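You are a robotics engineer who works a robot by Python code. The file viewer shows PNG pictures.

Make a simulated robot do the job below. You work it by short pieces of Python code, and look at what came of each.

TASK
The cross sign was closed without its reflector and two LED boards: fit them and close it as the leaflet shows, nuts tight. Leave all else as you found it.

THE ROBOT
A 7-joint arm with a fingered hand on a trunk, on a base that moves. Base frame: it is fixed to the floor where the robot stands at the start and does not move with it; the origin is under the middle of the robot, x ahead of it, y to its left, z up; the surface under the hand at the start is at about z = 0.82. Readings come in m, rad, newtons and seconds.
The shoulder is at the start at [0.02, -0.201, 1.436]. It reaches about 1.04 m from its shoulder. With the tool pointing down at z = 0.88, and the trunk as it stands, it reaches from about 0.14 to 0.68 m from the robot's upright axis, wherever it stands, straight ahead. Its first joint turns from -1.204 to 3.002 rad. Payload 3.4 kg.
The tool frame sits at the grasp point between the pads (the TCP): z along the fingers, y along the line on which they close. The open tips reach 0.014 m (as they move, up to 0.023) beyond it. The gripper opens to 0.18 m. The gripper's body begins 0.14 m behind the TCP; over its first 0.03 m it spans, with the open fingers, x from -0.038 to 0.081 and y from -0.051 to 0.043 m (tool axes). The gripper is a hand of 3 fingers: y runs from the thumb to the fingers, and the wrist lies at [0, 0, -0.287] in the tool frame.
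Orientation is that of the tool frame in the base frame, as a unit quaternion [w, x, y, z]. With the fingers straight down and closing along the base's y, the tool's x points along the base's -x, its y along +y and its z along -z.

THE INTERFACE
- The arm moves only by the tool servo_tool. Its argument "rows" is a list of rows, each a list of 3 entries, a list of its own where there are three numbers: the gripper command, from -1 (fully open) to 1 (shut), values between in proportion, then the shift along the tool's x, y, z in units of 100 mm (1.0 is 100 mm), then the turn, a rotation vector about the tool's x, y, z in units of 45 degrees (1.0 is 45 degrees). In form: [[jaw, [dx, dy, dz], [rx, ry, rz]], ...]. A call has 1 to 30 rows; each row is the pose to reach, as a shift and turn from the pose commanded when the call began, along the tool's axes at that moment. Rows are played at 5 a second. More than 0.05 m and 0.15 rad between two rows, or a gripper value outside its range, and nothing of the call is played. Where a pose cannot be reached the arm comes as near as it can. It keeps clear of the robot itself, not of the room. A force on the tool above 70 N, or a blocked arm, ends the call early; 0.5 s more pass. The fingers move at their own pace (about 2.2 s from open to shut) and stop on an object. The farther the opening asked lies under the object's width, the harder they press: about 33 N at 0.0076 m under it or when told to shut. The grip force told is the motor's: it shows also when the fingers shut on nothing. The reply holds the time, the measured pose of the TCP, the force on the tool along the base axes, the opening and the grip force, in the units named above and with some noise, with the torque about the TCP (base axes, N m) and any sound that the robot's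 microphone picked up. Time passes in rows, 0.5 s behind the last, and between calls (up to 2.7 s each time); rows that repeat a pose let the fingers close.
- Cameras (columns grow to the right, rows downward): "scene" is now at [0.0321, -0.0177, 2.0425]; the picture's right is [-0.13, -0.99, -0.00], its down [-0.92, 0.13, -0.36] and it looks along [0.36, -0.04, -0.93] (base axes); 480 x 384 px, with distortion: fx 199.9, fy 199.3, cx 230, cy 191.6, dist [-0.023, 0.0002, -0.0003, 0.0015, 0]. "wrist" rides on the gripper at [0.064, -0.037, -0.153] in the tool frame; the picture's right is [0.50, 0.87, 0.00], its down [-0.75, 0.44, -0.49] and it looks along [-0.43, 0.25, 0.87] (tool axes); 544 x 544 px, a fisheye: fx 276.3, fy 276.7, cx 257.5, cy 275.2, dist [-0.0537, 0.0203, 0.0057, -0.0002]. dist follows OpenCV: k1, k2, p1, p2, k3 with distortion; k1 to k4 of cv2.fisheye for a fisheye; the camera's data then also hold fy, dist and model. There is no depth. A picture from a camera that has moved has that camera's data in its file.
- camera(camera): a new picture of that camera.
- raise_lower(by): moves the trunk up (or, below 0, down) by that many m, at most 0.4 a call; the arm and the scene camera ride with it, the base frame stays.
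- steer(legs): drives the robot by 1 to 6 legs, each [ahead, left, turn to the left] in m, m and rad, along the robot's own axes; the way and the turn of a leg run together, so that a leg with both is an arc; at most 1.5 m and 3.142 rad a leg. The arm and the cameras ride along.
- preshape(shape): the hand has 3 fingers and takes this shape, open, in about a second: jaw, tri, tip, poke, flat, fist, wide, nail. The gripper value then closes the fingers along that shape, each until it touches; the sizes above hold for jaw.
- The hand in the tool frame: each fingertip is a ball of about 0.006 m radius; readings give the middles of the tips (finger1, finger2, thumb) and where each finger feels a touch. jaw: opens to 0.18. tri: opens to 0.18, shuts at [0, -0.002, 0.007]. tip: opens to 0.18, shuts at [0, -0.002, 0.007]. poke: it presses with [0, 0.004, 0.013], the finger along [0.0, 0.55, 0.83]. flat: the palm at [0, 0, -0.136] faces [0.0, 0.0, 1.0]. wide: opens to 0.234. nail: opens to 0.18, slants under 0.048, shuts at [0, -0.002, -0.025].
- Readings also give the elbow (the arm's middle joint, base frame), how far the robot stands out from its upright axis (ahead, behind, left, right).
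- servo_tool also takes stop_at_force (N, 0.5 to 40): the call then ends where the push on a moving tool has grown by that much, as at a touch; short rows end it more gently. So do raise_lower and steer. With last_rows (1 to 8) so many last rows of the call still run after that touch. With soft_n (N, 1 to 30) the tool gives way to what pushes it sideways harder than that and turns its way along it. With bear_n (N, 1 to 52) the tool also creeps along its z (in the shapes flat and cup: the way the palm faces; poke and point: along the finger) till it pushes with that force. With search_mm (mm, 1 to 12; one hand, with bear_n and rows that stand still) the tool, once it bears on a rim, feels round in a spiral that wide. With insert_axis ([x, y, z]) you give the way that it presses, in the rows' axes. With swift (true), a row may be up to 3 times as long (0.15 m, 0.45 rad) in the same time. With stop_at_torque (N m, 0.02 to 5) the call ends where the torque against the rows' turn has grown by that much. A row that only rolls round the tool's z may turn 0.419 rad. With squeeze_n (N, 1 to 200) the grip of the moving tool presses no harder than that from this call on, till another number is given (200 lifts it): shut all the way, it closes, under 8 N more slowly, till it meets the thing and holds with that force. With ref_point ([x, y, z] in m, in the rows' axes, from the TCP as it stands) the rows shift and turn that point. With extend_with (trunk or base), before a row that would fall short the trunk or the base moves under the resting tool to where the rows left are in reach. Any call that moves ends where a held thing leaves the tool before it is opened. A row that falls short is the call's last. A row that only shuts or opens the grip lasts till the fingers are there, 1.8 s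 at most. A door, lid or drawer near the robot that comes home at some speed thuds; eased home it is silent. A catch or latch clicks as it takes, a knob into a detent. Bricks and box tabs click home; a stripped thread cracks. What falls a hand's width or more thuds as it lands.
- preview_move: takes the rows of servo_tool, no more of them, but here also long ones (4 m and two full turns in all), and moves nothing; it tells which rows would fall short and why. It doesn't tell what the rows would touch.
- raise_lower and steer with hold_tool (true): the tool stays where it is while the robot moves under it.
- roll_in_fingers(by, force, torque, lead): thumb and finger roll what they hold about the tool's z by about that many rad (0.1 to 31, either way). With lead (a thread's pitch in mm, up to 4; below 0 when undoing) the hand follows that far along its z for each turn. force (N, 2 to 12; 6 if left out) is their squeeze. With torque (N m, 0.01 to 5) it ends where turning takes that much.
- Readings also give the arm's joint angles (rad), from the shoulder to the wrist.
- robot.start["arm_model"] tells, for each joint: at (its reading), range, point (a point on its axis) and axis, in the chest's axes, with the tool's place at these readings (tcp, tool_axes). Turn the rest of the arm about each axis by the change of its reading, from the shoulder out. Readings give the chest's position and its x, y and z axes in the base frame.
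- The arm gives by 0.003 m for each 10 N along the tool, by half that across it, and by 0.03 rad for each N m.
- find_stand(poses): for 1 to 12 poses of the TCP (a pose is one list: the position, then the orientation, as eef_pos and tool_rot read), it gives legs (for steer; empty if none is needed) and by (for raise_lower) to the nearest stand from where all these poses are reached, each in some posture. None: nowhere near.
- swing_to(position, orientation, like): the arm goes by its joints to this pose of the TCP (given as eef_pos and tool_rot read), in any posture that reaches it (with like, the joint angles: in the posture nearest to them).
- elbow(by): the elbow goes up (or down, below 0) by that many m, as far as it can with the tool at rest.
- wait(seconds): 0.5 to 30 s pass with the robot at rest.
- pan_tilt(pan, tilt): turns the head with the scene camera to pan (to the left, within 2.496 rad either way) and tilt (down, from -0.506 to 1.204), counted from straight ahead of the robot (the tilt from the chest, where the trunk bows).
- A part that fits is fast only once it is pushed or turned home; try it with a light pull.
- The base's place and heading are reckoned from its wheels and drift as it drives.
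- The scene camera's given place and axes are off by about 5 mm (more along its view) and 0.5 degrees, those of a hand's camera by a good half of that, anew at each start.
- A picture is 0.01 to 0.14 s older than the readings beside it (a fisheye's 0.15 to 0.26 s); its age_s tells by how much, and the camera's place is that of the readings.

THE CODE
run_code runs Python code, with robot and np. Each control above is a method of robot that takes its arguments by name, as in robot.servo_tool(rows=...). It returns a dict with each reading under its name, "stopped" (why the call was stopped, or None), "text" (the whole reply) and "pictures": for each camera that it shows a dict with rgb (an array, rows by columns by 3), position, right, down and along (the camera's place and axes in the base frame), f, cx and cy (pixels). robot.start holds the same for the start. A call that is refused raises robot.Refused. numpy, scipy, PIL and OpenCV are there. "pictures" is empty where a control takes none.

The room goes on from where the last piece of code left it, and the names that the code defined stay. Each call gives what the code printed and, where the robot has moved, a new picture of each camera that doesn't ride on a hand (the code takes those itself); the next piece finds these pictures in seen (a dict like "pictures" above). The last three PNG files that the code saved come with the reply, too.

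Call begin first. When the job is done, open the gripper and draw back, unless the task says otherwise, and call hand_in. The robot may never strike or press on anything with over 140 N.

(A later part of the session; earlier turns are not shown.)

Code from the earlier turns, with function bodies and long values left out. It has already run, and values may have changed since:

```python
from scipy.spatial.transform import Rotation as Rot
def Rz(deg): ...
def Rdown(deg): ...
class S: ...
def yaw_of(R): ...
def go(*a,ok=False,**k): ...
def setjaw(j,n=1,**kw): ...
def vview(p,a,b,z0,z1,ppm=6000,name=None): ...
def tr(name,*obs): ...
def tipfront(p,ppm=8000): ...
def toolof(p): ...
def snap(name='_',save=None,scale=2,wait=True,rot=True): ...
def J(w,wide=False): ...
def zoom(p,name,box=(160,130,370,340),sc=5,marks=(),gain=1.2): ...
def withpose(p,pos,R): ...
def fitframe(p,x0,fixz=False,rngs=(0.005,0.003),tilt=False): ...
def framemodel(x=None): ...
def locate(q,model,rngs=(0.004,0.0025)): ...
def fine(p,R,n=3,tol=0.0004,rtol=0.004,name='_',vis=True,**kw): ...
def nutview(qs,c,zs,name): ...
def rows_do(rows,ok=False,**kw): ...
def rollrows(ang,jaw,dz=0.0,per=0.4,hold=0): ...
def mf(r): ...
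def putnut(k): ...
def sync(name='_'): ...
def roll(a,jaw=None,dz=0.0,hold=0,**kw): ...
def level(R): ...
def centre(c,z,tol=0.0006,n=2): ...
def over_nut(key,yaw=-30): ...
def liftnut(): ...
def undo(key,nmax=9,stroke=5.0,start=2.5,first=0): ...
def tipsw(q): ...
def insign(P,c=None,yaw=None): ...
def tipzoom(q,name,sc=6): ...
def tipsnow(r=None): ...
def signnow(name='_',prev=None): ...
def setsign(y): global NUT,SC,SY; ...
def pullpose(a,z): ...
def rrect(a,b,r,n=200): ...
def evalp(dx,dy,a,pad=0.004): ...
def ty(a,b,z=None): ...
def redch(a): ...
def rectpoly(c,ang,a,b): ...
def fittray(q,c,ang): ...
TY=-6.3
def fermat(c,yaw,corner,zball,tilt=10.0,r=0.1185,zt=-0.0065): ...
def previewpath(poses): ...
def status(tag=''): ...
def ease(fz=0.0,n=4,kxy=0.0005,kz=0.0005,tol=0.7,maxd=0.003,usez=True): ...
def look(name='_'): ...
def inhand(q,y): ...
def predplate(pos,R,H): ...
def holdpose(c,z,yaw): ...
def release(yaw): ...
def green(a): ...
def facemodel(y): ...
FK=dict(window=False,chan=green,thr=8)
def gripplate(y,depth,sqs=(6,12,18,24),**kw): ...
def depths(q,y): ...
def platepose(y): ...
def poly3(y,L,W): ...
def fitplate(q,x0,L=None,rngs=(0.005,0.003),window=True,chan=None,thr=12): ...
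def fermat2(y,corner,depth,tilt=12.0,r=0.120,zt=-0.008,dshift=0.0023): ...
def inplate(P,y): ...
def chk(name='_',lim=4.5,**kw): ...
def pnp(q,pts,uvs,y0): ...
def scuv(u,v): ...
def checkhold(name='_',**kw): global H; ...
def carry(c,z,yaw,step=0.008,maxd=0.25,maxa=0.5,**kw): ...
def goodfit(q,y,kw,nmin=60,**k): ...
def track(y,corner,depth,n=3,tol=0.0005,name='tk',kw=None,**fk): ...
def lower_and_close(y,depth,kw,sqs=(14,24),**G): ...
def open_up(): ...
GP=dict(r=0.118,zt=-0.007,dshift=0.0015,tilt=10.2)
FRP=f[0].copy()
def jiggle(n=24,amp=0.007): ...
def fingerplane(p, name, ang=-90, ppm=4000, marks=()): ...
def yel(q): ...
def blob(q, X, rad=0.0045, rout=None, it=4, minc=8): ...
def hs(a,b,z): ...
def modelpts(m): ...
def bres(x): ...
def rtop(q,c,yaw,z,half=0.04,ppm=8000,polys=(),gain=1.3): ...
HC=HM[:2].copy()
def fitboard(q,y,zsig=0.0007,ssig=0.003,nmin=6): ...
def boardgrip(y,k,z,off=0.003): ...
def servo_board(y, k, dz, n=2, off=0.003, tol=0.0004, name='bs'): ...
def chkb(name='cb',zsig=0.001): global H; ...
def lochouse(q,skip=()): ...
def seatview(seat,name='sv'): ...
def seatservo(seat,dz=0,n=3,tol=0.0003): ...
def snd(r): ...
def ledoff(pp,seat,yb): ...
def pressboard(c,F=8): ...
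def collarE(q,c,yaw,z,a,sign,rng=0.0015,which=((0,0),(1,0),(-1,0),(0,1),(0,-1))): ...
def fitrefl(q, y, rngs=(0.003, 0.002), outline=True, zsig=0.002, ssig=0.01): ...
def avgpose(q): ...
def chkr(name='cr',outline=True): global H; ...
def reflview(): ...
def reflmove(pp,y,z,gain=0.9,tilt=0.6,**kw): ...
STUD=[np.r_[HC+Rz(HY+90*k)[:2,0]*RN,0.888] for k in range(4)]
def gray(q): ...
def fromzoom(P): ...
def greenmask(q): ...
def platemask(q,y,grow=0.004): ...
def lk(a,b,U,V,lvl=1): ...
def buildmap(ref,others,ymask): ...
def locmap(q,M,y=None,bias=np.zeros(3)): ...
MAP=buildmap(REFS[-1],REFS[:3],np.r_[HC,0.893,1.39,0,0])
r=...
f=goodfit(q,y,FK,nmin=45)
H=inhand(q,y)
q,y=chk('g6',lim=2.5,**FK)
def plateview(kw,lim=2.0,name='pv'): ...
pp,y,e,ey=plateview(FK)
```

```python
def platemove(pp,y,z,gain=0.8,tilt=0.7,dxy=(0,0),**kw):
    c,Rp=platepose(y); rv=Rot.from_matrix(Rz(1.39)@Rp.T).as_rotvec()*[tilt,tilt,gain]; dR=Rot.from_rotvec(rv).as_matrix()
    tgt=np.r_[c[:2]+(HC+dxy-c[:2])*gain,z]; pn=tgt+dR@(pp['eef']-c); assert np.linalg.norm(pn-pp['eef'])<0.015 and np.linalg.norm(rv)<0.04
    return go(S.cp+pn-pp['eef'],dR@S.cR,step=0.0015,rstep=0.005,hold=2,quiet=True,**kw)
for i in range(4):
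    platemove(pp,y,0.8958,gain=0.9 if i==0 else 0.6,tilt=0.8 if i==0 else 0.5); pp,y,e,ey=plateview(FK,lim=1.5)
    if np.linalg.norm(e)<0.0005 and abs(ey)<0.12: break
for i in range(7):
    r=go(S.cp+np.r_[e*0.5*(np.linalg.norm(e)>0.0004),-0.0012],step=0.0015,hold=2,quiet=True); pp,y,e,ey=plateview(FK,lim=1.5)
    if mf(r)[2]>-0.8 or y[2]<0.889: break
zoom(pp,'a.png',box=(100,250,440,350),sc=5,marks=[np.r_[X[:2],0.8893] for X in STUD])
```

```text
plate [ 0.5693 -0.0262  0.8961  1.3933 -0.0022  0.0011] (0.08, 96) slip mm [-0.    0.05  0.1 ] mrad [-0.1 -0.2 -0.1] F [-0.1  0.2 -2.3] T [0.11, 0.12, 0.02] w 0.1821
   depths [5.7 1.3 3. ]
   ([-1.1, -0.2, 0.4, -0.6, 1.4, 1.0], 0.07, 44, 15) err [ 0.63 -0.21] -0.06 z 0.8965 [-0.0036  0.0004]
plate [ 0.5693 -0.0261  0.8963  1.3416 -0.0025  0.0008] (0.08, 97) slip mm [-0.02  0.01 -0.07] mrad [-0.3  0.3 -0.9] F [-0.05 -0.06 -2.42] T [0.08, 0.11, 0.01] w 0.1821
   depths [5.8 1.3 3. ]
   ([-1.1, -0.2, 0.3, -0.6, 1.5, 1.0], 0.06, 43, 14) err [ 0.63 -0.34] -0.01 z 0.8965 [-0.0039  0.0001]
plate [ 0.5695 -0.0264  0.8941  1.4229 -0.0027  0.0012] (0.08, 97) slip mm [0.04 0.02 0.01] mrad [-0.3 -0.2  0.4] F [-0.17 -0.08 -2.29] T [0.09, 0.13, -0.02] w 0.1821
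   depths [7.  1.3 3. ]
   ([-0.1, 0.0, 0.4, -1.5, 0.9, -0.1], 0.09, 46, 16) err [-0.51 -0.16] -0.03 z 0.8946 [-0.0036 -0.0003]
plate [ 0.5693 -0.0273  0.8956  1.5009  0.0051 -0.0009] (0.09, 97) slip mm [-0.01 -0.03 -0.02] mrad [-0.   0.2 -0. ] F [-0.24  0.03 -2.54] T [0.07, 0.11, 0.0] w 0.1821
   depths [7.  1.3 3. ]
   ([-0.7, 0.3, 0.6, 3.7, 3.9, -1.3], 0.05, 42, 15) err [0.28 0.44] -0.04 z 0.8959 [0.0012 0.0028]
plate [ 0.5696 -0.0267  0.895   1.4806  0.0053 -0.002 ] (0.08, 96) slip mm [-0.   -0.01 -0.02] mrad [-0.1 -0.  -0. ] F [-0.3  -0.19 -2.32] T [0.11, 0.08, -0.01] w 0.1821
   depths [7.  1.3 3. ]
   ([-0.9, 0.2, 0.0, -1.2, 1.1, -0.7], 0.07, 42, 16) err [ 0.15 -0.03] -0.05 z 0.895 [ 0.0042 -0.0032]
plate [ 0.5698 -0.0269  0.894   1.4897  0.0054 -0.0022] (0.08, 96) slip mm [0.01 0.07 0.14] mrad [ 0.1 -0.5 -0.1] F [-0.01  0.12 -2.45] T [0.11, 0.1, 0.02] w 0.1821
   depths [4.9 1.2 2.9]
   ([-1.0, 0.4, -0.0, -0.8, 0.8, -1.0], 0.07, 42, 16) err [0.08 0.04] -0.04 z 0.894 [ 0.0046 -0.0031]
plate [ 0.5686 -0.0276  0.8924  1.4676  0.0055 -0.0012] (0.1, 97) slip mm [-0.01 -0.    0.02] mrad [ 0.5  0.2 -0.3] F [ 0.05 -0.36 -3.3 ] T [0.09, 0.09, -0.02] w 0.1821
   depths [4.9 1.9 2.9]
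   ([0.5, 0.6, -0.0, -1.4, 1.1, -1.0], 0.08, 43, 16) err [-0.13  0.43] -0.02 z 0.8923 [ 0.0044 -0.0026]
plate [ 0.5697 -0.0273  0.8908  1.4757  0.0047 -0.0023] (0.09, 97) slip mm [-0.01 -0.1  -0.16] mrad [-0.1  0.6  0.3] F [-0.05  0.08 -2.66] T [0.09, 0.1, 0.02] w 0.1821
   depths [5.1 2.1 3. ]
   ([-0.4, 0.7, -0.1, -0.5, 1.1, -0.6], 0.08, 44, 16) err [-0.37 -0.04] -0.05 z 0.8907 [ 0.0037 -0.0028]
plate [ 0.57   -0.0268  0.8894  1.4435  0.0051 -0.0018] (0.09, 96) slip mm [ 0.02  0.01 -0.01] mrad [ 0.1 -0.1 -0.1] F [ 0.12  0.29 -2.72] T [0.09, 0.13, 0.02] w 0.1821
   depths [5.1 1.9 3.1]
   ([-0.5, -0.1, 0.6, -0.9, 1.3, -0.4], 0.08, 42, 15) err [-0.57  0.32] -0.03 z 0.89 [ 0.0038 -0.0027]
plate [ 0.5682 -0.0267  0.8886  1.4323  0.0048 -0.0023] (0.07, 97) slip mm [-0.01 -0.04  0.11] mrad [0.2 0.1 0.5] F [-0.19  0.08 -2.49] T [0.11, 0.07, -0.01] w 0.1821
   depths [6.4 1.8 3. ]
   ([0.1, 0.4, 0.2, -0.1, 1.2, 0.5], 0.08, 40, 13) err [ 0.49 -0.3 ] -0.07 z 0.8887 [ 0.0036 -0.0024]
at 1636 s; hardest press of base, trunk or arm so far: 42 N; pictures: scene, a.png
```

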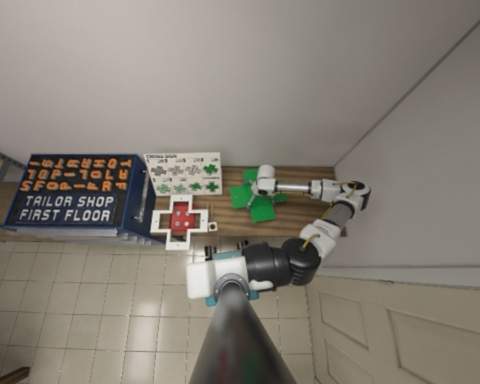

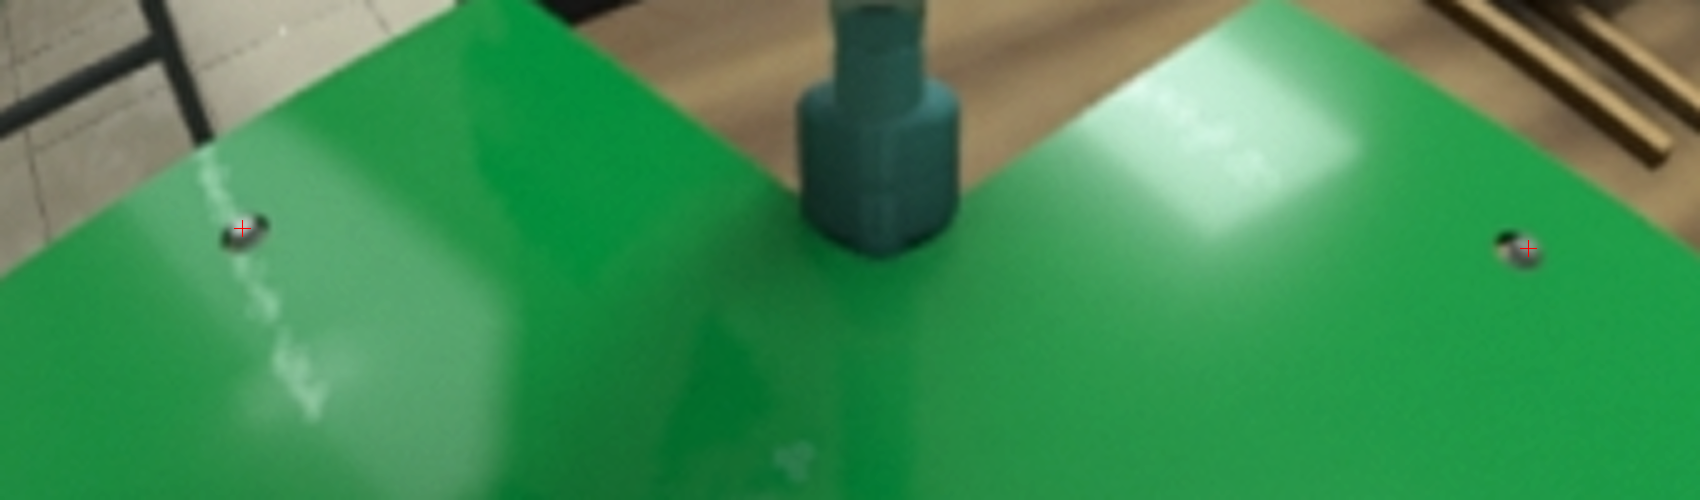

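```python
for i in range(12):
    dz=-0.005 if y[2]>0.8725 else -0.0012
    r=go(S.cp+np.r_[e*0.5*(np.linalg.norm(e)>0.0004),dz],step=0.0015,hold=2,quiet=True,stop_at_force=4,ok=True); pp,y,e,ey=plateview(FK,lim=1.0)
    if r['stopped']: print(r['stopped'])
    if mf(r)[2]>-0.3 or r['stopped'] or y[2]<0.8625: break
zoom(pp,'a.png',box=(0,0,544,544),sc=2)
```

```text
plate [ 0.5683 -0.0266  0.8837  1.4543  0.0041 -0.0018] (0.09, 96) slip mm [ 0.01 -0.03 -0.05] mrad [0.2 0.5 0. ] F [-0.02  0.13 -2.22] T [0.11, 0.1, 0.0] w 0.1821
   depths [6.5 1.9 3. ]
   ([-0.2, -0.3, 0.5, -0.6, 0.6, -0.6], 0.07, 39, 13) err [0.78 0.29] -0.03 z 0.8842 [ 0.0035 -0.0025]
plate [ 0.5694 -0.0272  0.8785  1.4811  0.0038 -0.0017] (0.08, 97) slip mm [-0.    0.09  0.07] mrad [-0.4  0.  -0.1] F [-0.2  -0.35 -2.21] T [0.13, 0.08, -0.01] w 0.1821
   depths [5.3 1.8 2.9]
   ([-0.0, -0.2, 0.8, -0.9, 0.2, -0.5], 0.09, 38, 14) err [-0.41  0.91] -0.06 z 0.8793 [ 0.0036 -0.0025]
plate [ 0.5696 -0.026   0.8737  1.4688  0.0048 -0.0005] (0.08, 97) slip mm [ 0.01 -0.02  0.07] mrad [ 0.3 -0.2 -0.3] F [ 0.54  0.15 -2.59] T [0.07, 0.1, 0.01] w 0.1821
   depths [5.2 1.7 2.9]
   ([-0.6, 0.1, 0.6, -1.7, 1.2, -0.5], 0.1, 39, 14) err [-0.02 -0.65] -0.05 z 0.8743 [ 0.0035 -0.0023]
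plate [ 0.5697 -0.0268  0.8672  1.5133  0.0043 -0.0017] (0.08, 94) slip mm [ 0.02  0.03 -0.01] mrad [0.2 0.5 0.5] F [-0.05  0.06 -2.51] T [0.13, 0.09, 0.03] w 0.1821
   depths [6.6 1.8 2.8]
   ([-0.6, 0.2, 1.8, -0.8, 1.1, -1.0], 0.1, 35, 13) err [-0.15  0.05] -0.07 z 0.8691 [ 0.0033 -0.0026]
plate [ 0.5689 -0.0259  0.8663  1.4995  0.0037 -0.0008] (0.08, 94) slip mm [-0.    0.04  0.06] mrad [ 0.1 -0.1 -0.1] F [ 0.14  0.78 -2.66] T [0.1, 0.13, -0.02] w 0.1821
   depths [6.5 1.7 2.8]
   ([0.3, -0.2, 1.4, -1.5, 0.5, -0.6], 0.09, 35, 13) err [-0.3  -0.44] -0.07 z 0.8678 [ 0.0032 -0.0023]
plate [ 0.5694 -0.0273  0.8661  1.512   0.0039 -0.0009] (0.07, 94) slip mm [ 0.01 -0.03 -0.02] mrad [0.1 0.3 0.1] F [-0.02  0.05 -2.63] T [0.08, 0.08, 0.01] w 0.1821
   depths [6.6 1.8 2.8]
   ([-0.2, 0.4, 0.3, -1.3, 1.1, -0.8], 0.09, 34, 12) err [-0.34  0.25] -0.08 z 0.8664 [ 0.0029 -0.0022]
plate [ 0.5691 -0.0263  0.866   1.4606 -0.0002  0.001 ] (0.07, 94) slip mm [ 0.01 -0.09  0.02] mrad [ 1.7  2.5 -0.4] F [ 0.57 -0.32 -1.19] T [0.09, 0.14, -0.02] w 0.1821
   depths [6.  2.1 2.7]
   ([-0.6, -0.4, -0.2, -1.1, 0.7, -0.4], 0.07, 34, 12) err [0.35 0.08] -0.05 z 0.8658 [-0.0009 -0.    ]
plate [ 0.569  -0.0266  0.8661  1.3901  0.0009 -0.0002] (0.08, 94) slip mm [-0.02  0.06  0.07] mrad [0.1 0.6 0.5] F [ 0.38 -0.35 -1.22] T [0.11, 0.15, -0.01] w 0.1821
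   depths [5.7 2.  2.6]
   ([-0.5, -0.5, -0.2, -0.2, 2.2, 0.8], 0.09, 33, 12) err [0.4 0.4] -0.04 z 0.8658 [-0.0013 -0.0004]
stopped in row 3: the force on the tool changed by as much as was asked; the commanded pose now lies on the row's line, as far along as the tool got
at 1653 s; hardest press of base, trunk or arm so far: 42 N; pictures: scene, a.png
```

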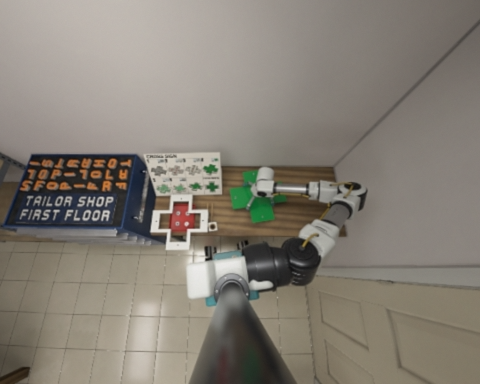

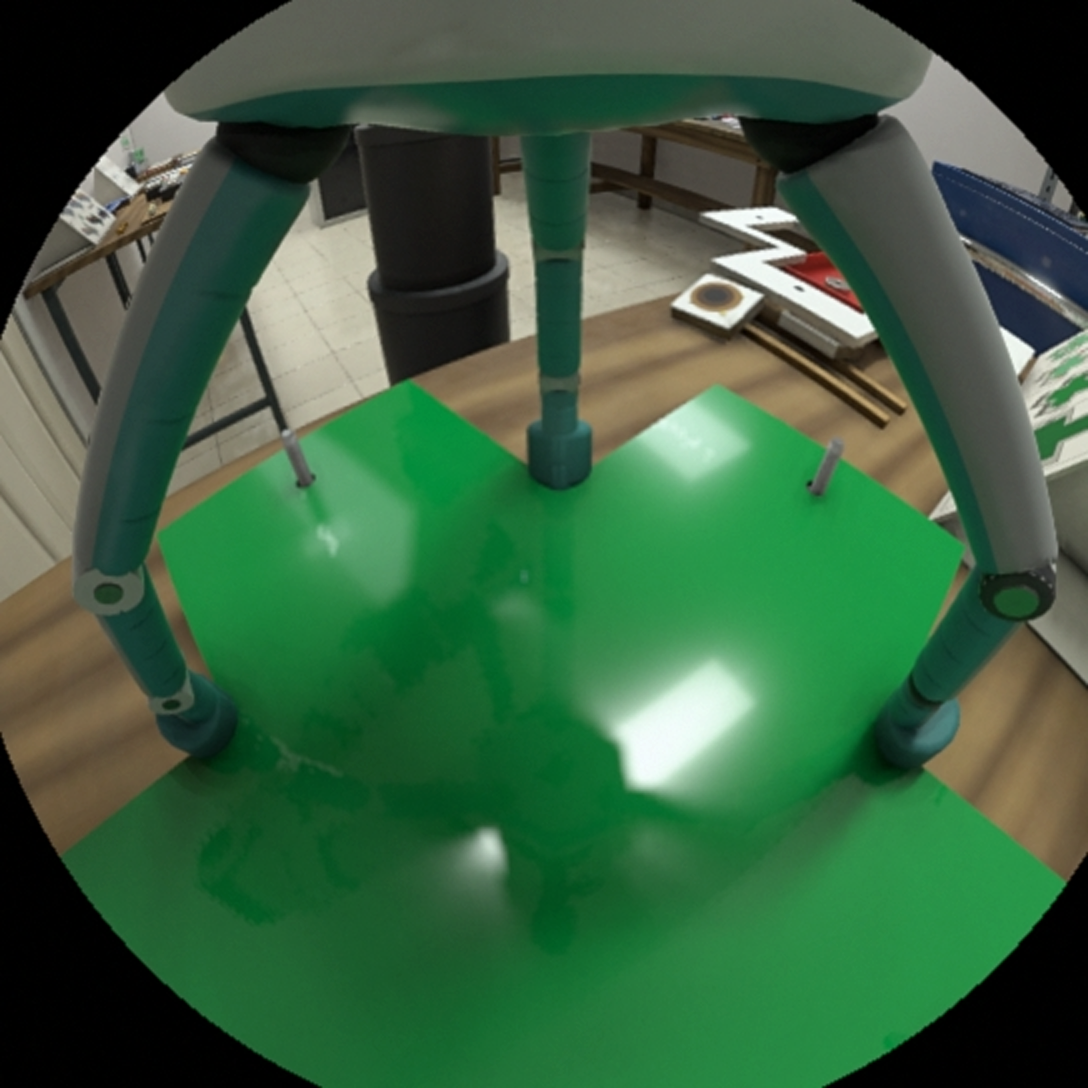

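```python
yf=y.copy()
release(1.39)
q=look('fc'); pp=locmap(q,MAP,yf); f=fitplate(pp,yf,**FK); print(pp['fit'],f)
zoom(pp,'b.png',box=(0,0,544,544),sc=2,marks=[np.r_[X[:2],0.8893] for X in STUD])
go(S.cp+[0,0,0.04],step=0.02,hold=0,quiet=True)
go(np.array([0.46,0.25,0.96]),Rdown(100),step=0.03,rstep=0.1,hold=0,quiet=True)
p,R=fermat2(FRP,135,-0.05,**GP); print(p,yaw_of(R))
go(p+[0,0,0.04],R,step=0.025,rstep=0.1,hold=0,quiet=True)
go(p,R,step=0.01,hold=2)
q=look('fd'); f=goodfit(q,FRP,{}); print(f); y=f[0]
zoom(q,'a.png',box=(0,0,544,544),sc=2)
```

```text
open w 0.233 gf 0.0 F [-0.23  0.17 -0.25] T [0.02, 0.01, -0.03] 
    tips [[0.1069, 0.0626, -0.0098], [-0.1068, 0.0621, -0.0099], [0.0007, -0.1237, -0.009]] 
    touch None
t=1662 pos [0.5249 0.0145 0.8842] yaw 106.1 z [-0.112  0.133 -0.985] F [0.2, -0.1, 0.8] T [-0.02, 0.02, 0.01] w 0.233 gf 0.0 stop None snd 
t=1663 pos [0.5257 0.0154 0.9224] yaw 106.1 z [-0.112  0.133 -0.985] F [-1.2, -0.4, -0.3] T [-0.03, -0.03, -0.03] w 0.233 gf 0.0 stop None snd 
([-0.1, 0.3, -0.1, 0.3, 0.9, 0.7], 0.11, 41, 14) (array([ 0.56999326, -0.02674727,  0.86494289,  1.55386435, -0.00178752,  0.00221831]), 0.15, 150)
[0.43210893 0.51083157 0.90737099] 98.08578169108944
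t=1672 pos [0.4315 0.5095 0.9067] yaw 98.0 z [-0.111  0.14  -0.984] F [0.6, 0.1, -0.3] T [-0.01, -0.01, 0.0] w 0.233 gf 0.1 stop None snd 
(array([ 0.47073682,  0.46324765,  0.85448429, -6.54928926,  0.00431193, -0.00004387]), 0.11, 255)
at 1673 s; hardest press of base, trunk or arm so far: 42 N; pictures: scene, b.png, a.png
```

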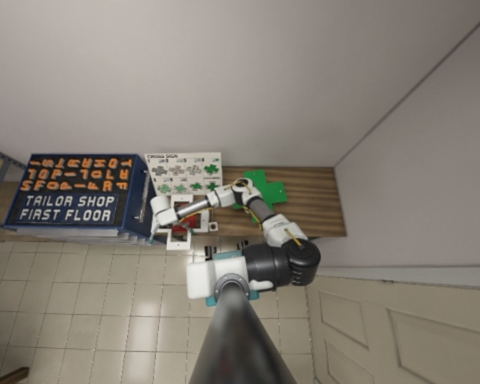

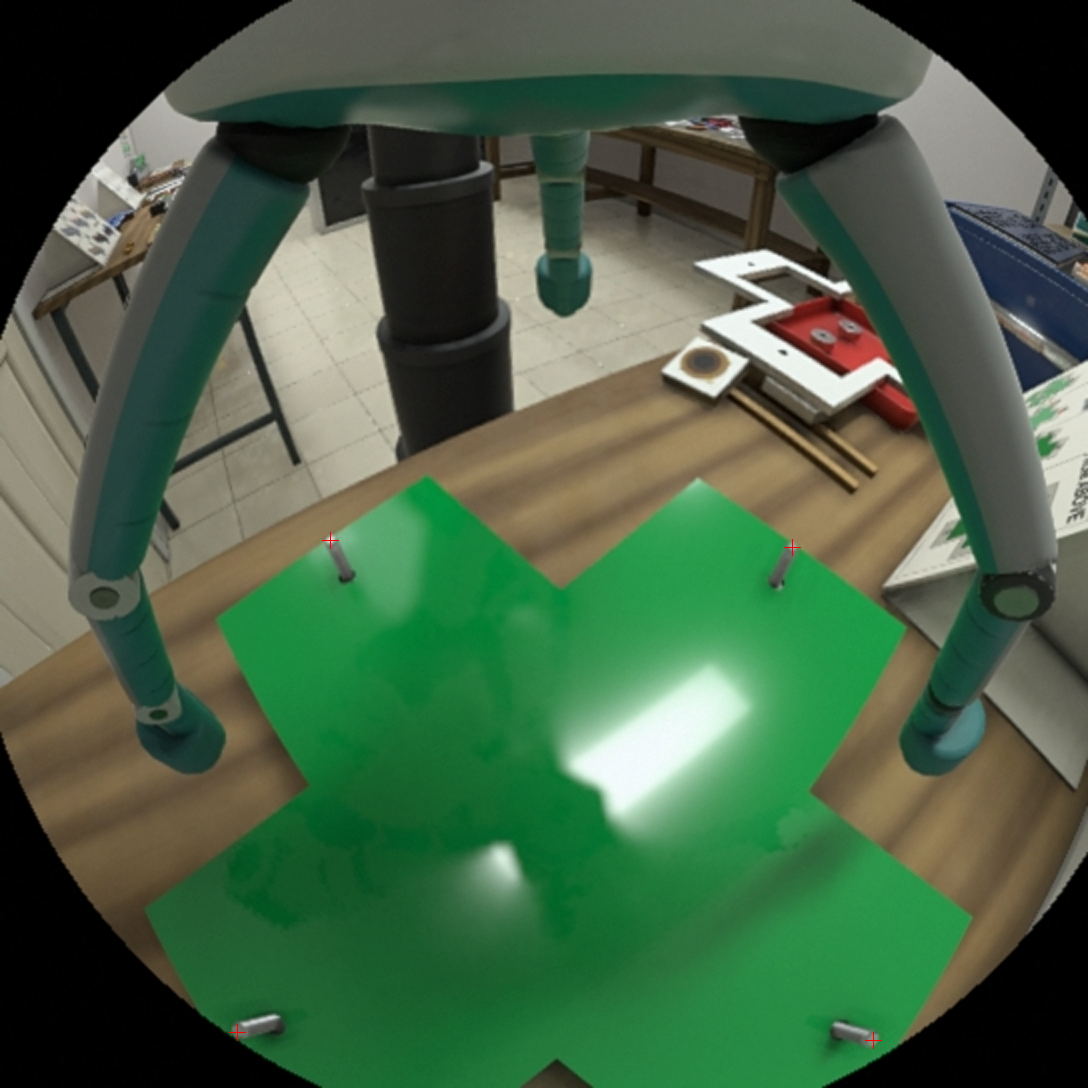

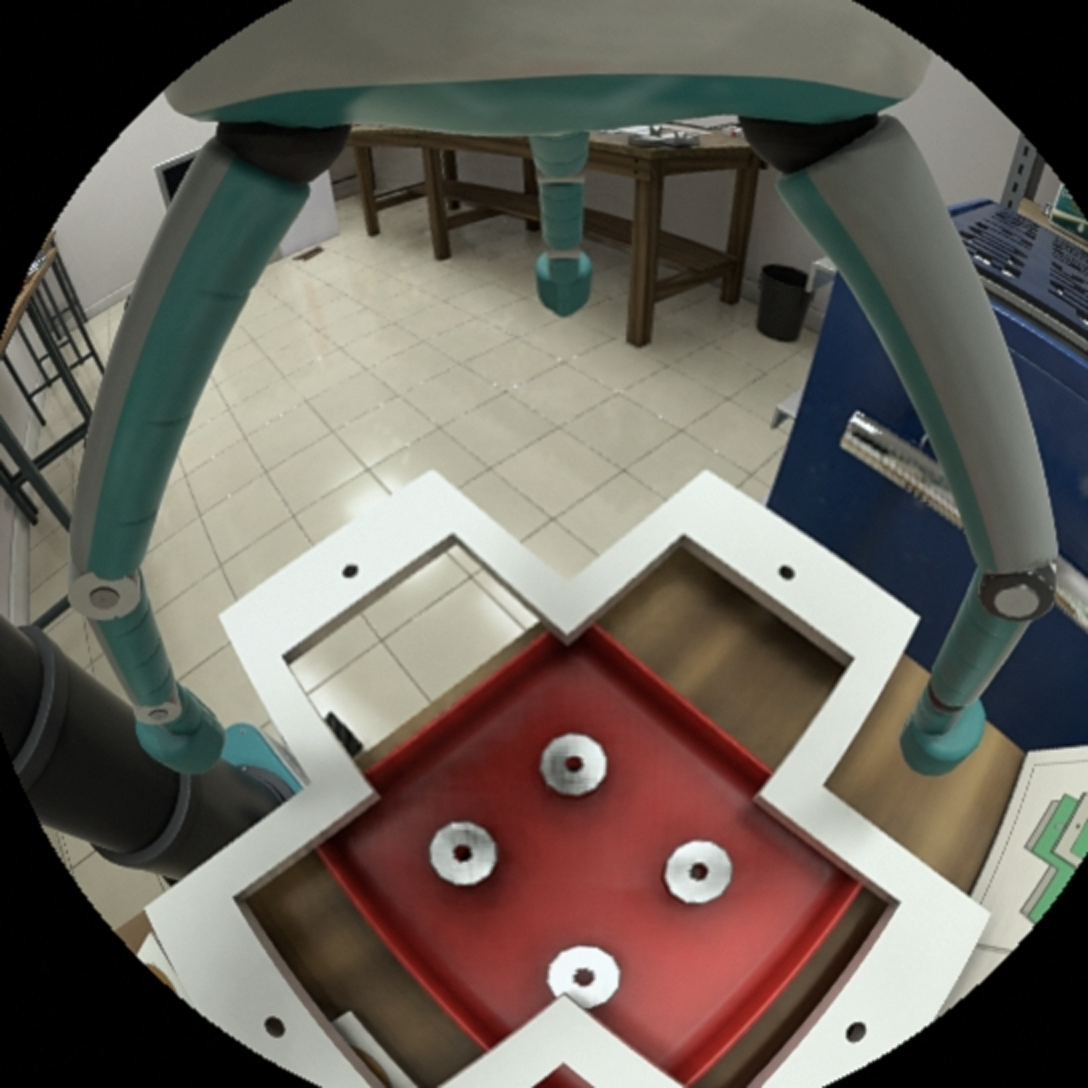

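```python
p,R=fermat2(y,135,-0.016,**GP); go(p+(S.cp-q['eef']),R,step=0.005,stop_at_force=2,hold=2)
q,y=track(y,135,-0.016,n=2,kw={},**GP)
q,y=lower_and_close(y,0.0065,{},**GP); H=inhand(q,y)
zoom(q,'a.png',box=(0,0,544,544),sc=2)
```

```text
t=1675 pos [0.4334 0.5109 0.8721] yaw 98.1 z [-0.109  0.136 -0.985] F [1.3, -0.3, 0.3] T [-0.02, -0.04, 0.0] w 0.233 gf 0.1 stop None snd 
track 2 [ 0.37  0.14 -0.4 ] [-0.7 -4.3  0.8] [ 0.4701  0.4636  0.8536 -6.4926  0.0034  0.0006] (0.13, 233) 
 [[-74.9, -77.5, 18.9], [-128.1, 127.3, 52.0], [76.8, 73.6, 17.2]]
t=1680 pos [0.4325 0.512  0.8572] yaw 98.1 z [-0.111  0.14  -0.984] F [-0.3, 0.0, -0.7] T [0.02, -0.01, -0.03] w 0.233 gf 0.1 stop None snd 
track 1 [0.07 0.49 0.03] [-0.4  3.6  0.8] [ 0.4697  0.4638  0.8535 -6.456   0.003   0.0002] (0.13, 203) 
 [[-74.5, -77.8, 2.2], [-128.1, 127.0, 34.9], [77.1, 73.3, 1.8]]
moved [-0.0004  0.0002 -0.0001  0.0366 -0.0004 -0.0004] [ 0.45  0.13 -0.11] None
t=1684 pos [0.4311 0.51   0.8487] yaw 98.2 z [-0.104  0.139 -0.985] F [-0.1, 0.7, -0.6] T [0.03, -0.02, -0.01] w 0.233 gf 0.1 stop None snd 
track 0 [0.09 0.3  1.15] [-0.6  3.7  0.3] [ 0.4693  0.4633  0.8532 -6.4881  0.0021  0.0002] (0.14, 192) 
 [[-74.5, -77.6, -5.5], [-128.1, 127.2, 27.3], [77.1, 73.6, -5.8]]
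moved [-0.0004 -0.0005 -0.0003 -0.0321 -0.0009 -0.    ] [ 0.24  0.11 -0.42] None
6 w 0.1882 gf 6.4 F [-0.35  0.15  0.83] T [-0.05, -0.03, 0.0] 
    tips [[0.1032, 0.0597, -0.008], [-0.0344, 0.0187, 0.0069], [-0.0001, -0.1224, -0.0079]] 
    touch [[0.0974, 0.0581, -0.0133], [-0.0314, 0.0178, 0.0073], [-0.0015, -0.1158, -0.0141]]
[ 0.4699  0.4618  0.8533 -6.595   0.0027  0.0009] (0.14, 193) [[-74.5, -71.4, -6.7], [-70.9, 71.8, -4.2], [74.6, 75.5, -6.3]]
14 w 0.1851 gf 14.5 F [-0.01 -0.26  1.18] T [-0.02, -0.05, -0.03] 
    tips [[0.1028, 0.0594, -0.0085], [-0.0332, 0.0186, 0.0071], [0.0004, -0.1203, -0.0072]] 
    touch [[0.0975, 0.0574, -0.0115], [-0.0302, 0.0182, 0.0067], [-0.0007, -0.1132, -0.0129]]
24 w 0.1841 gf 24.1 F [ 0.72 -0.41  1.84] T [-0.03, -0.11, 0.02] 
    tips [[0.1021, 0.0597, -0.0074], [-0.0332, 0.0186, 0.0071], [0.0005, -0.1192, -0.0067]] 
    touch [[0.0981, 0.0583, -0.0117], [-0.0298, 0.0177, 0.0073], [-0.0012, -0.1136, -0.0125]]
[ 0.4699  0.4622  0.8531 -6.601   0.0023  0.0002] (0.13, 194) [[-74.2, -70.6, -6.8], [-70.2, 71.4, -3.8], [72.3, 73.9, -6.6]]
at 1697 s; hardest press of base, trunk or arm so far: 42 N; pictures: scene, a.png
```

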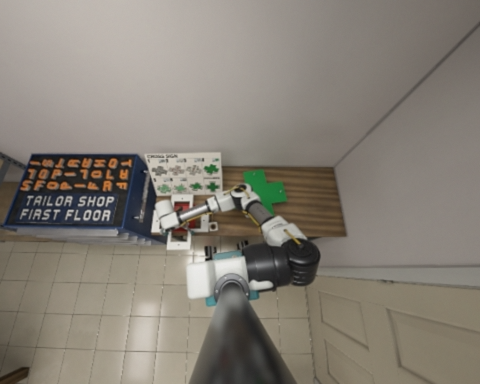

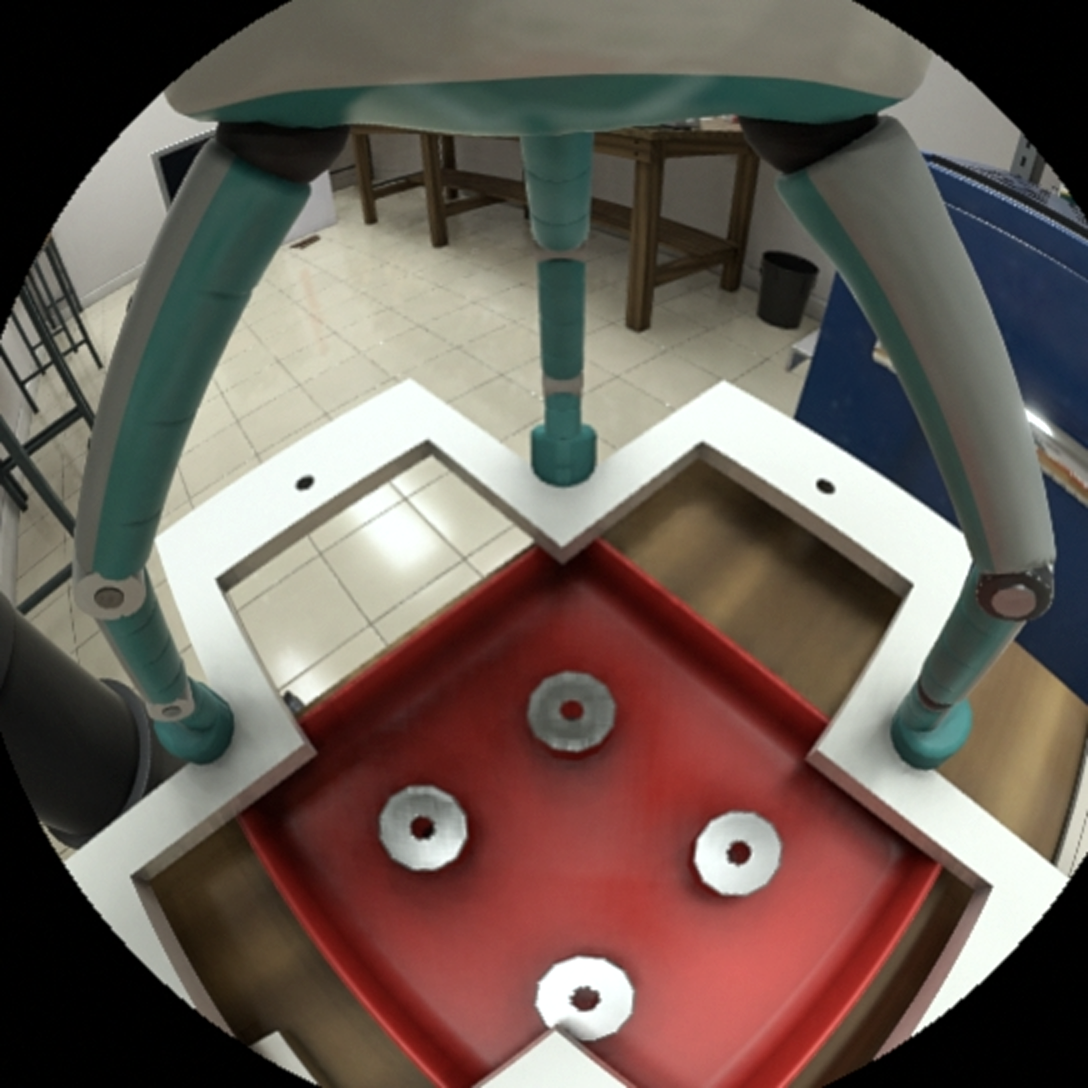

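```python
go(S.cp+[0,0,0.006],step=0.001,hold=2)
q,y=chk('h1',lim=4.5)
carry(y[:2]+[-0.005,0],0.875,y[3],step=0.004,hold=2); q,y=chk('h2',lim=4)
carry((0.46,0.35),0.903,TY,step=0.006,hold=0,quiet=True)
carry((0.46,0.30),0.912,TY,step=0.006,hold=1); q,y=chk('h4',lim=3.5)
assert y[2]-0.17*np.abs(y[4:]).max()>0.903
carry((0.465,0.15),0.912,TY,step=0.006,hold=1); q,y=chk('h5',lim=3)
carry((0.515,0.05),0.911,-2,step=0.006,hold=0,quiet=True)
carry(HC,0.907,1.39,step=0.006,hold=2)
pp,y,e,ey=plateview({})
zoom(pp,'a.png',box=(0,0,544,544),sc=2,marks=[np.r_[X[:2],y[2]] for X in STUD])
```

```text
t=1700 pos [0.433  0.5098 0.854 ] yaw 98.1 z [-0.107  0.142 -0.984] F [0.8, -0.8, -1.5] T [0.1, 0.05, 0.02] w 0.1834 gf 24.3 stop None snd 
plate [ 0.4694  0.4622  0.8574 -6.6504 -0.0083  0.0023] (0.14, 203) slip mm [-0.28  1.02  0.55] mrad [-1.1  5.  -1.9] F [-0.05 -0.01 -2.06] T [0.08, 0.1, -0.01] w 0.1833
   depths [8.1 3.8 5.3]
t=1702 pos [0.4295 0.5106 0.8726] yaw 98.1 z [-0.107  0.142 -0.984] F [0.8, -0.4, -1.6] T [0.08, 0.08, -0.04] w 0.1825 gf 23.7 stop None snd 
plate [ 0.4664  0.4627  0.875  -6.5275 -0.0059 -0.0012] (0.13, 192) slip mm [ 0.19 -0.36  0.03] mrad [-2.4 -3.5  2. ] F [ 0.2  -0.1  -2.07] T [0.09, 0.04, -0.01] w 0.1832
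   depths [6.7 4.1 5.3]
t=1712 pos [0.4245 0.3499 0.9097] yaw 98.5 z [-0.104  0.139 -0.985] F [-0.7, 0.1, -2.6] T [0.09, 0.08, 0.0] w 0.1822 gf 23.9 stop None snd 
plate [ 0.4617  0.3018  0.9122 -6.0941 -0.0016 -0.0048] (0.15, 188) slip mm [-0.09 -0.15  0.04] mrad [-2.4 -1.1 -0.4] F [-0.43  0.11 -1.98] T [0.12, 0.1, 0.02] w 0.1822
   depths [7.8 3.8 5.3]
t=1719 pos [0.4276 0.1969 0.9103] yaw 98.5 z [-0.104  0.139 -0.985] F [0.4, -0.8, -2.5] T [0.1, 0.03, -0.01] w 0.1821 gf 23.9 stop None snd 
plate [ 0.466   0.15    0.9131 -6.1409 -0.003  -0.0042] (0.14, 186) slip mm [-0.01  0.01  0.09] mrad [ 0.5  1.6 -0.1] F [-0.08  0.46 -1.8 ] T [0.09, 0.03, 0.0] w 0.1821
   depths [7.8 3.8 5.1]
t=1730 pos [0.527  0.0172 0.9042] yaw 106.3 z [-0.127  0.127 -0.984] F [-0.1, -0.5, -1.1] T [0.1, 0.09, -0.01] w 0.1822 gf 24.5 stop None snd 
plate [ 0.5706 -0.0257  0.9071  1.4726 -0.0082 -0.0014] (0.13, 183) slip mm [-0.07  0.23  0.28] mrad [ 0.9  1.6 -0.8] F [-0.34 -0.03 -2.1 ] T [0.08, 0.1, 0.01] w 0.1822
   depths [7.6 4.1 4.6]
   ([-0.7, 0.7, 0.1, -0.2, 0.9, -1.3], 0.05, 34, 6) err [-0.96 -1.53] -0.01 z 0.9072 [-0.0091 -0.0015]
at 1730 s; hardest press of base, trunk or arm so far: 42 N; pictures: scene, a.png
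```

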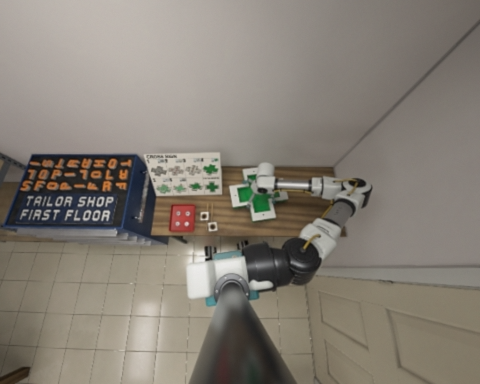

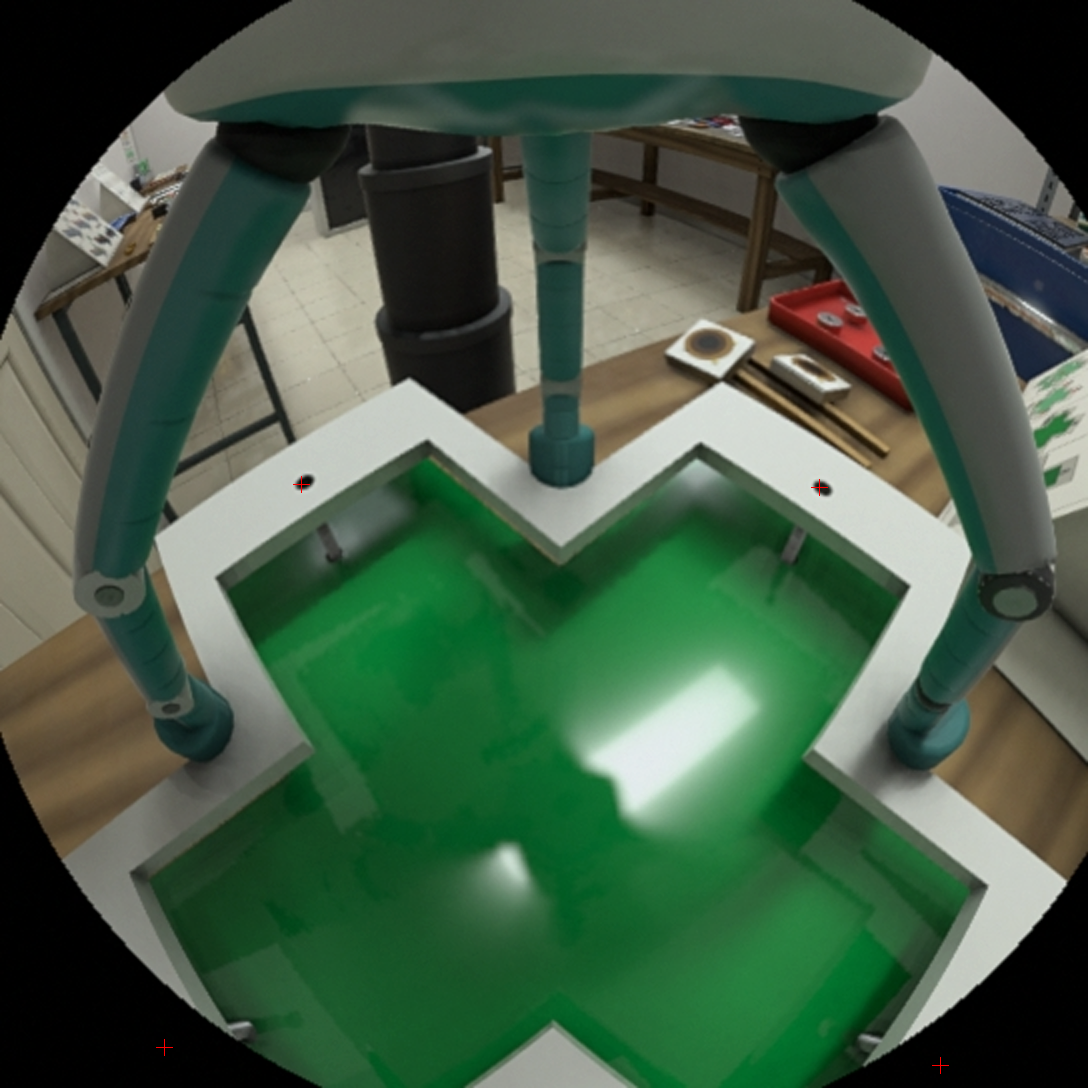

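```python
for i in range(4):
    platemove(pp,y,0.9000,gain=0.9 if i==0 else 0.6,tilt=0.8 if i==0 else 0.5); pp,y,e,ey=plateview({},lim=2)
    if np.linalg.norm(e)<0.0005 and abs(ey)<0.12: break
for i in range(10):
    r=go(S.cp+np.r_[e*0.5*(np.linalg.norm(e)>0.0004),-0.0013],step=0.0015,hold=2,quiet=True); pp,y,e,ey=plateview({},lim=2)
    if mf(r)[2]>-0.6 or y[2]<0.891: break
zoom(pp,'a.png',box=(100,230,440,350),sc=5,marks=[np.r_[X[:2],0.8893] for X in STUD])
```

```text
plate [ 0.5705 -0.0261  0.8989  1.368   0.0024  0.0029] (0.11, 186) slip mm [-0.04  0.05 -0.03] mrad [-0.7 -0.1 -0.4] F [ 0.39 -0.08 -1.87] T [0.11, 0.11, -0.01] w 0.1821
   depths [7.6 3.9 4.6]
   ([-0.8, -0.0, 1.0, 0.0, 1.8, 0.3], 0.05, 36, 8) err [-0.8  -0.48] 0.01 z 0.8998 [0.0006 0.0029]
plate [ 0.5705 -0.0261  0.8989  1.3681  0.0024  0.0029] (0.12, 188) slip mm [0.   0.   0.01] mrad [ 0.1 -0.   0. ] F [-0.14  0.29 -1.61] T [0.11, 0.09, 0.0] w 0.1821
   depths [7.6 3.9 4.6]
   ([-0.9, 0.0, 0.9, -0.0, 1.8, 0.2], 0.06, 36, 8) err [-0.78 -0.51] 0.01 z 0.8998 [0.0006 0.0029]
plate [ 0.5685 -0.0271  0.8995  1.3255  0.0017  0.0033] (0.11, 189) slip mm [-0.01 -0.01  0.02] mrad [0.  0.1 0. ] F [ 0.34  0.11 -2.09] T [0.09, 0.08, 0.05] w 0.1821
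   depths [7.6 3.9 4.6]
   ([0.3, 0.2, 0.7, -0.4, 1.3, 0.9], 0.06, 36, 8) err [0.04 0.2 ] 0.01 z 0.9001 [0.0004 0.0028]
plate [ 0.5694 -0.0266  0.8985  1.4098  0.0008  0.0023] (0.12, 184) slip mm [ 0.07  0.04 -0.03] mrad [-0.5  0.2  0.6] F [-0.22 -0.22 -2.09] T [0.11, 0.09, -0.03] w 0.1822
   depths [7.3 3.5 4.5]
   ([-0.5, 0.1, 0.8, 0.2, 0.6, 0.2], 0.07, 36, 8) err [ 0.04 -0.05] -0.03 z 0.8992 [0.0002 0.0025]
plate [ 0.5688 -0.0277  0.8971  1.3937  0.0009  0.0021] (0.12, 190) slip mm [-0.04 -0.15  0.11] mrad [1.  0.6 0.3] F [-0.08  0.22 -1.71] T [0.11, 0.1, 0.02] w 0.1826
   depths [7.2 3.5 4.4]
   ([0.2, 0.5, 0.4, 1.1, 1.2, 0.9], 0.07, 36, 8) err [-0.12  0.59] -0.05 z 0.8974 [-0.0003  0.0032]
plate [ 0.5683 -0.0265  0.8957  1.3977  0.0011  0.0036] (0.13, 193) slip mm [-0.01  0.04  0.02] mrad [ 0.1  0.3 -0.6] F [-0.03  0.08 -1.88] T [0.07, 0.07, 0.02] w 0.1826
   depths [7.2 3.5 4.4]
   ([0.1, 0.3, 0.4, -0.3, 1.6, 0.2], 0.06, 36, 8) err [ 0.5  -0.37] -0.02 z 0.8961 [-0.0006  0.0033]
plate [ 0.569  -0.0267  0.8946  1.3605  0.0018  0.0034] (0.12, 193) slip mm [-0.    0.02  0.  ] mrad [-0. -0. -0.] F [-0.42 -0.22 -1.82] T [0.12, 0.09, -0.01] w 0.1825
   depths [7.2 3.5 4.4]
   ([-0.6, 0.4, 0.7, -0.1, 2.4, 0.7], 0.06, 35, 8) err [ 0.55 -0.4 ] -0.01 z 0.8952 [-0.0006  0.0033]
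plate [ 0.5701 -0.0267  0.8916  1.3936  0.0003  0.0037] (0.11, 192) slip mm [ 0.   -0.04  0.01] mrad [-0.1  0.4  0.2] F [ 0.05 -0.04 -1.79] T [0.06, 0.07, -0.02] w 0.1826
   depths [7.2 3.5 4.4]
   ([-0.5, 0.6, 1.8, -0.6, 1.3, 0.4], 0.05, 35, 9) err [-0.74 -0.55] -0.03 z 0.8934 [-0.001   0.0031]
plate [ 0.5691 -0.0279  0.8926  1.396   0.0006  0.0029] (0.1, 192) slip mm [-0.01  0.06 -0.01] mrad [-0.1 -0.   0. ] F [-0.43  0.02 -2.27] T [0.09, 0.09, -0.01] w 0.1826
   depths [7.2 3.5 4.4]
   ([-0.7, 0.9, 0.1, 0.0, 1.5, 0.2], 0.05, 36, 9) err [0.53 0.42] -0.02 z 0.8927 [-0.0009  0.0029]
plate [ 0.5699 -0.028   0.891   1.3836  0.0004  0.004 ] (0.12, 195) slip mm [ 0.01 -0.12  0.03] mrad [0.2 0.3 0.3] F [-0.14  0.1  -1.5 ] T [0.09, 0.08, 0.01] w 0.1824
   depths [7.2 3.5 4.3]
   ([-0.3, 1.1, 0.1, -0.7, 1.6, 1.0], 0.05, 35, 9) err [-0.74  0.24] -0.05 z 0.8911 [-0.0012  0.0033]
plate [ 0.5688 -0.0276  0.8895  1.4103  0.0003  0.0033] (0.11, 196) slip mm [ 0.01 -0.01  0.01] mrad [0.  0.2 0.1] F [ 0.05  0.14 -1.67] T [0.06, 0.11, 0.03] w 0.1827
   depths [7.2 3.3 4.3]
   ([-0.1, 1.2, 0.2, 0.3, 1.7, 0.7], 0.07, 35, 9) err [ 0.21 -0.23] -0.06 z 0.8896 [-0.0014  0.0035]
at 1751 s; hardest press of base, trunk or arm so far: 42 N; pictures: scene, a.png
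```

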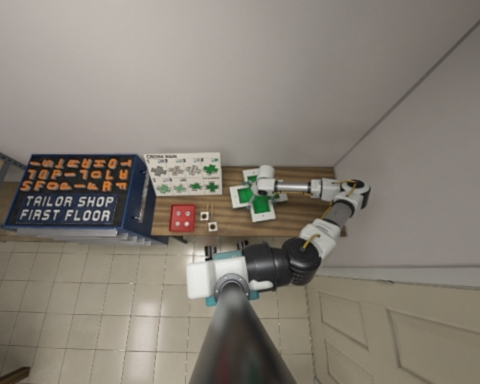

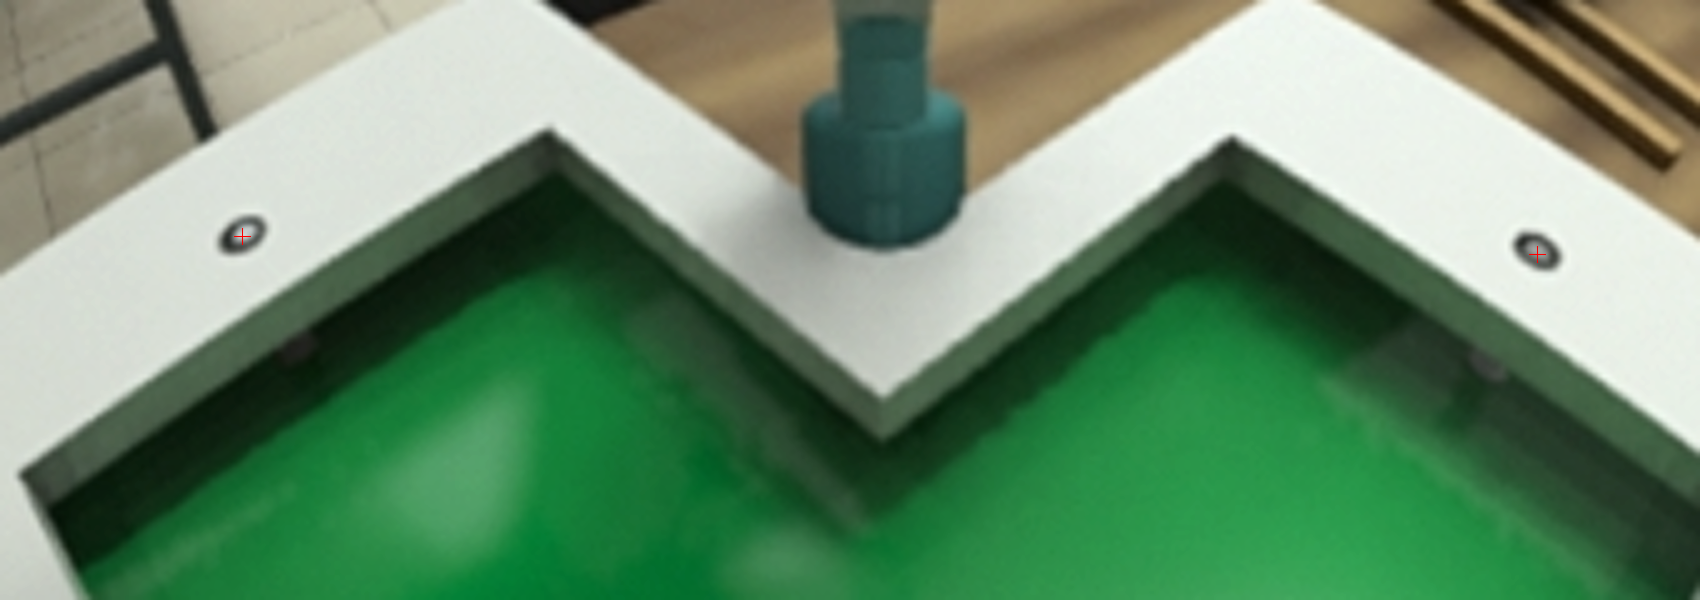

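```python
for i in range(12):
    dz=-0.004 if y[2]>0.882 else -0.0013
    r=go(S.cp+np.r_[e*0.5*(np.linalg.norm(e)>0.0004),dz],step=0.0015,hold=2,quiet=True,stop_at_force=4,ok=True); pp,y,e,ey=plateview({},lim=1.0)
    if r['stopped']: print(r['stopped'])
    if mf(r)[2]>0.8 or r['stopped'] or y[2]<0.8725: break
print(S.last.get('touch'))
```

```text
plate [ 0.5693 -0.0274  0.8854  1.3946 -0.0006  0.0035] (0.12, 196) slip mm [ 0.   -0.02  0.01] mrad [ 0.   0.1 -0. ] F [ 0.17  0.02 -2.2 ] T [0.09, 0.07, -0.02] w 0.1827
   depths [7.2 3.3 4.3]
   ([0.0, 0.3, 0.2, -0.2, 0.9, 0.6], 0.07, 34, 9) err [-0.47  0.42] -0.04 z 0.8855 [-0.0015  0.0033]
plate [ 0.5702 -0.0266  0.8815  1.3653  0.0001  0.0035] (0.12, 195) slip mm [0.01 0.05 0.02] mrad [-0.   0.3 -0.3] F [ 0.59  0.33 -2.25] T [0.08, 0.06, -0.02] w 0.1827
   depths [7.2 3.4 4.2]
   ([-0.6, -0.0, 0.8, -0.1, 1.9, 1.0], 0.09, 34, 9) err [-0.74 -0.  ] -0.03 z 0.8822 [-0.0017  0.0034]
plate [ 0.5686 -0.0271  0.8771  1.3759 -0.0001  0.0035] (0.1, 194) slip mm [ 0.07 -0.01 -0.04] mrad [ 0.1  0.1 -0.1] F [ 0.39 -0.04 -2.04] T [0.11, 0.12, -0.01] w 0.1827
   depths [7.2 3.4 4.3]
   ([-0.0, 0.5, 0.5, 0.1, 1.6, 0.8], 0.1, 33, 9) err [ 0.33 -0.03] -0.03 z 0.8776 [-0.0017  0.0036]
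plate [ 0.5688 -0.0265  0.876   1.3785 -0.0004  0.004 ] (0.09, 195) slip mm [ 0.01 -0.06  0.  ] mrad [ 0.2 -0.   0.3] F [-0.19  0.14 -2.24] T [0.11, 0.13, 0.0] w 0.1827
   depths [7.2 3.5 4.3]
   ([0.1, -0.1, 1.0, -0.5, 1.3, 1.0], 0.09, 32, 9) err [ 0.01 -0.05] -0.05 z 0.8769 [-0.0016  0.0036]
plate [ 0.5695 -0.0261  0.8746  1.3841 -0.0007  0.0033] (0.09, 194) slip mm [ 0.02 -0.   -0.01] mrad [-0.   0.1  0.1] F [-0.21 -0.03 -1.63] T [0.03, 0.08, 0.02] w 0.1827
   depths [7.2 3.9 4.3]
   ([-0.5, -0.4, 0.7, -0.2, 1.2, 1.1], 0.09, 32, 9) err [-0.14 -0.11] -0.06 z 0.8752 [-0.0019  0.0031]
plate [ 0.568  -0.0272  0.8734  1.4873  0.001  -0.0007] (0.1, 194) slip mm [-0.01 -0.01 -0.22] mrad [-1.4 -1.2 -0.2] F [ 0.08 -0.31  0.04] T [0.0, 0.05, 0.06] w 0.1827
   depths [7.4 3.7 4.5]
   ([0.2, 0.1, 0.9, -0.1, 0.2, -0.1], 0.09, 32, 9) err [0.67 0.52] -0.09 z 0.8743 [ 0.0008 -0.0008]
plate [ 0.568  -0.0272  0.8734  1.487   0.0009 -0.0005] (0.1, 195) slip mm [ 0.    0.09 -0.01] mrad [0.2 0.2 0.1] F [-0.12 -0.39  0.01] T [-0.01, 0.05, 0.02] w 0.1827
   depths [7.5 3.3 4.5]
   ([0.3, -0.1, 1.0, -0.2, 0.1, -0.2], 0.09, 33, 9) err [0.65 0.69] -0.08 z 0.8744 [ 0.0007 -0.0007]
plate [ 0.5691 -0.0275  0.8737  1.4679  0.0017  0.0004] (0.1, 196) slip mm [-0.03  0.06 -0.14] mrad [0.5 0.9 0.3] F [-1.61 -0.55  3.1 ] T [-0.03, 0.02, 0.03] w 0.1827
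   depths [7.6 3.6 4.6]
   ([-0.1, 0.2, 0.7, -1.0, 1.1, -0.5], 0.08, 32, 9) err [-0.02  0.74] -0.05 z 0.8744 [ 0.0006 -0.0007]
[[0.0982, 0.0592, -0.0124], [-0.0303, 0.0191, 0.008], [-0.0002, -0.1125, -0.0115]]
at 1766 s; hardest press of base, trunk or arm so far: 42 N; pictures: scene
```

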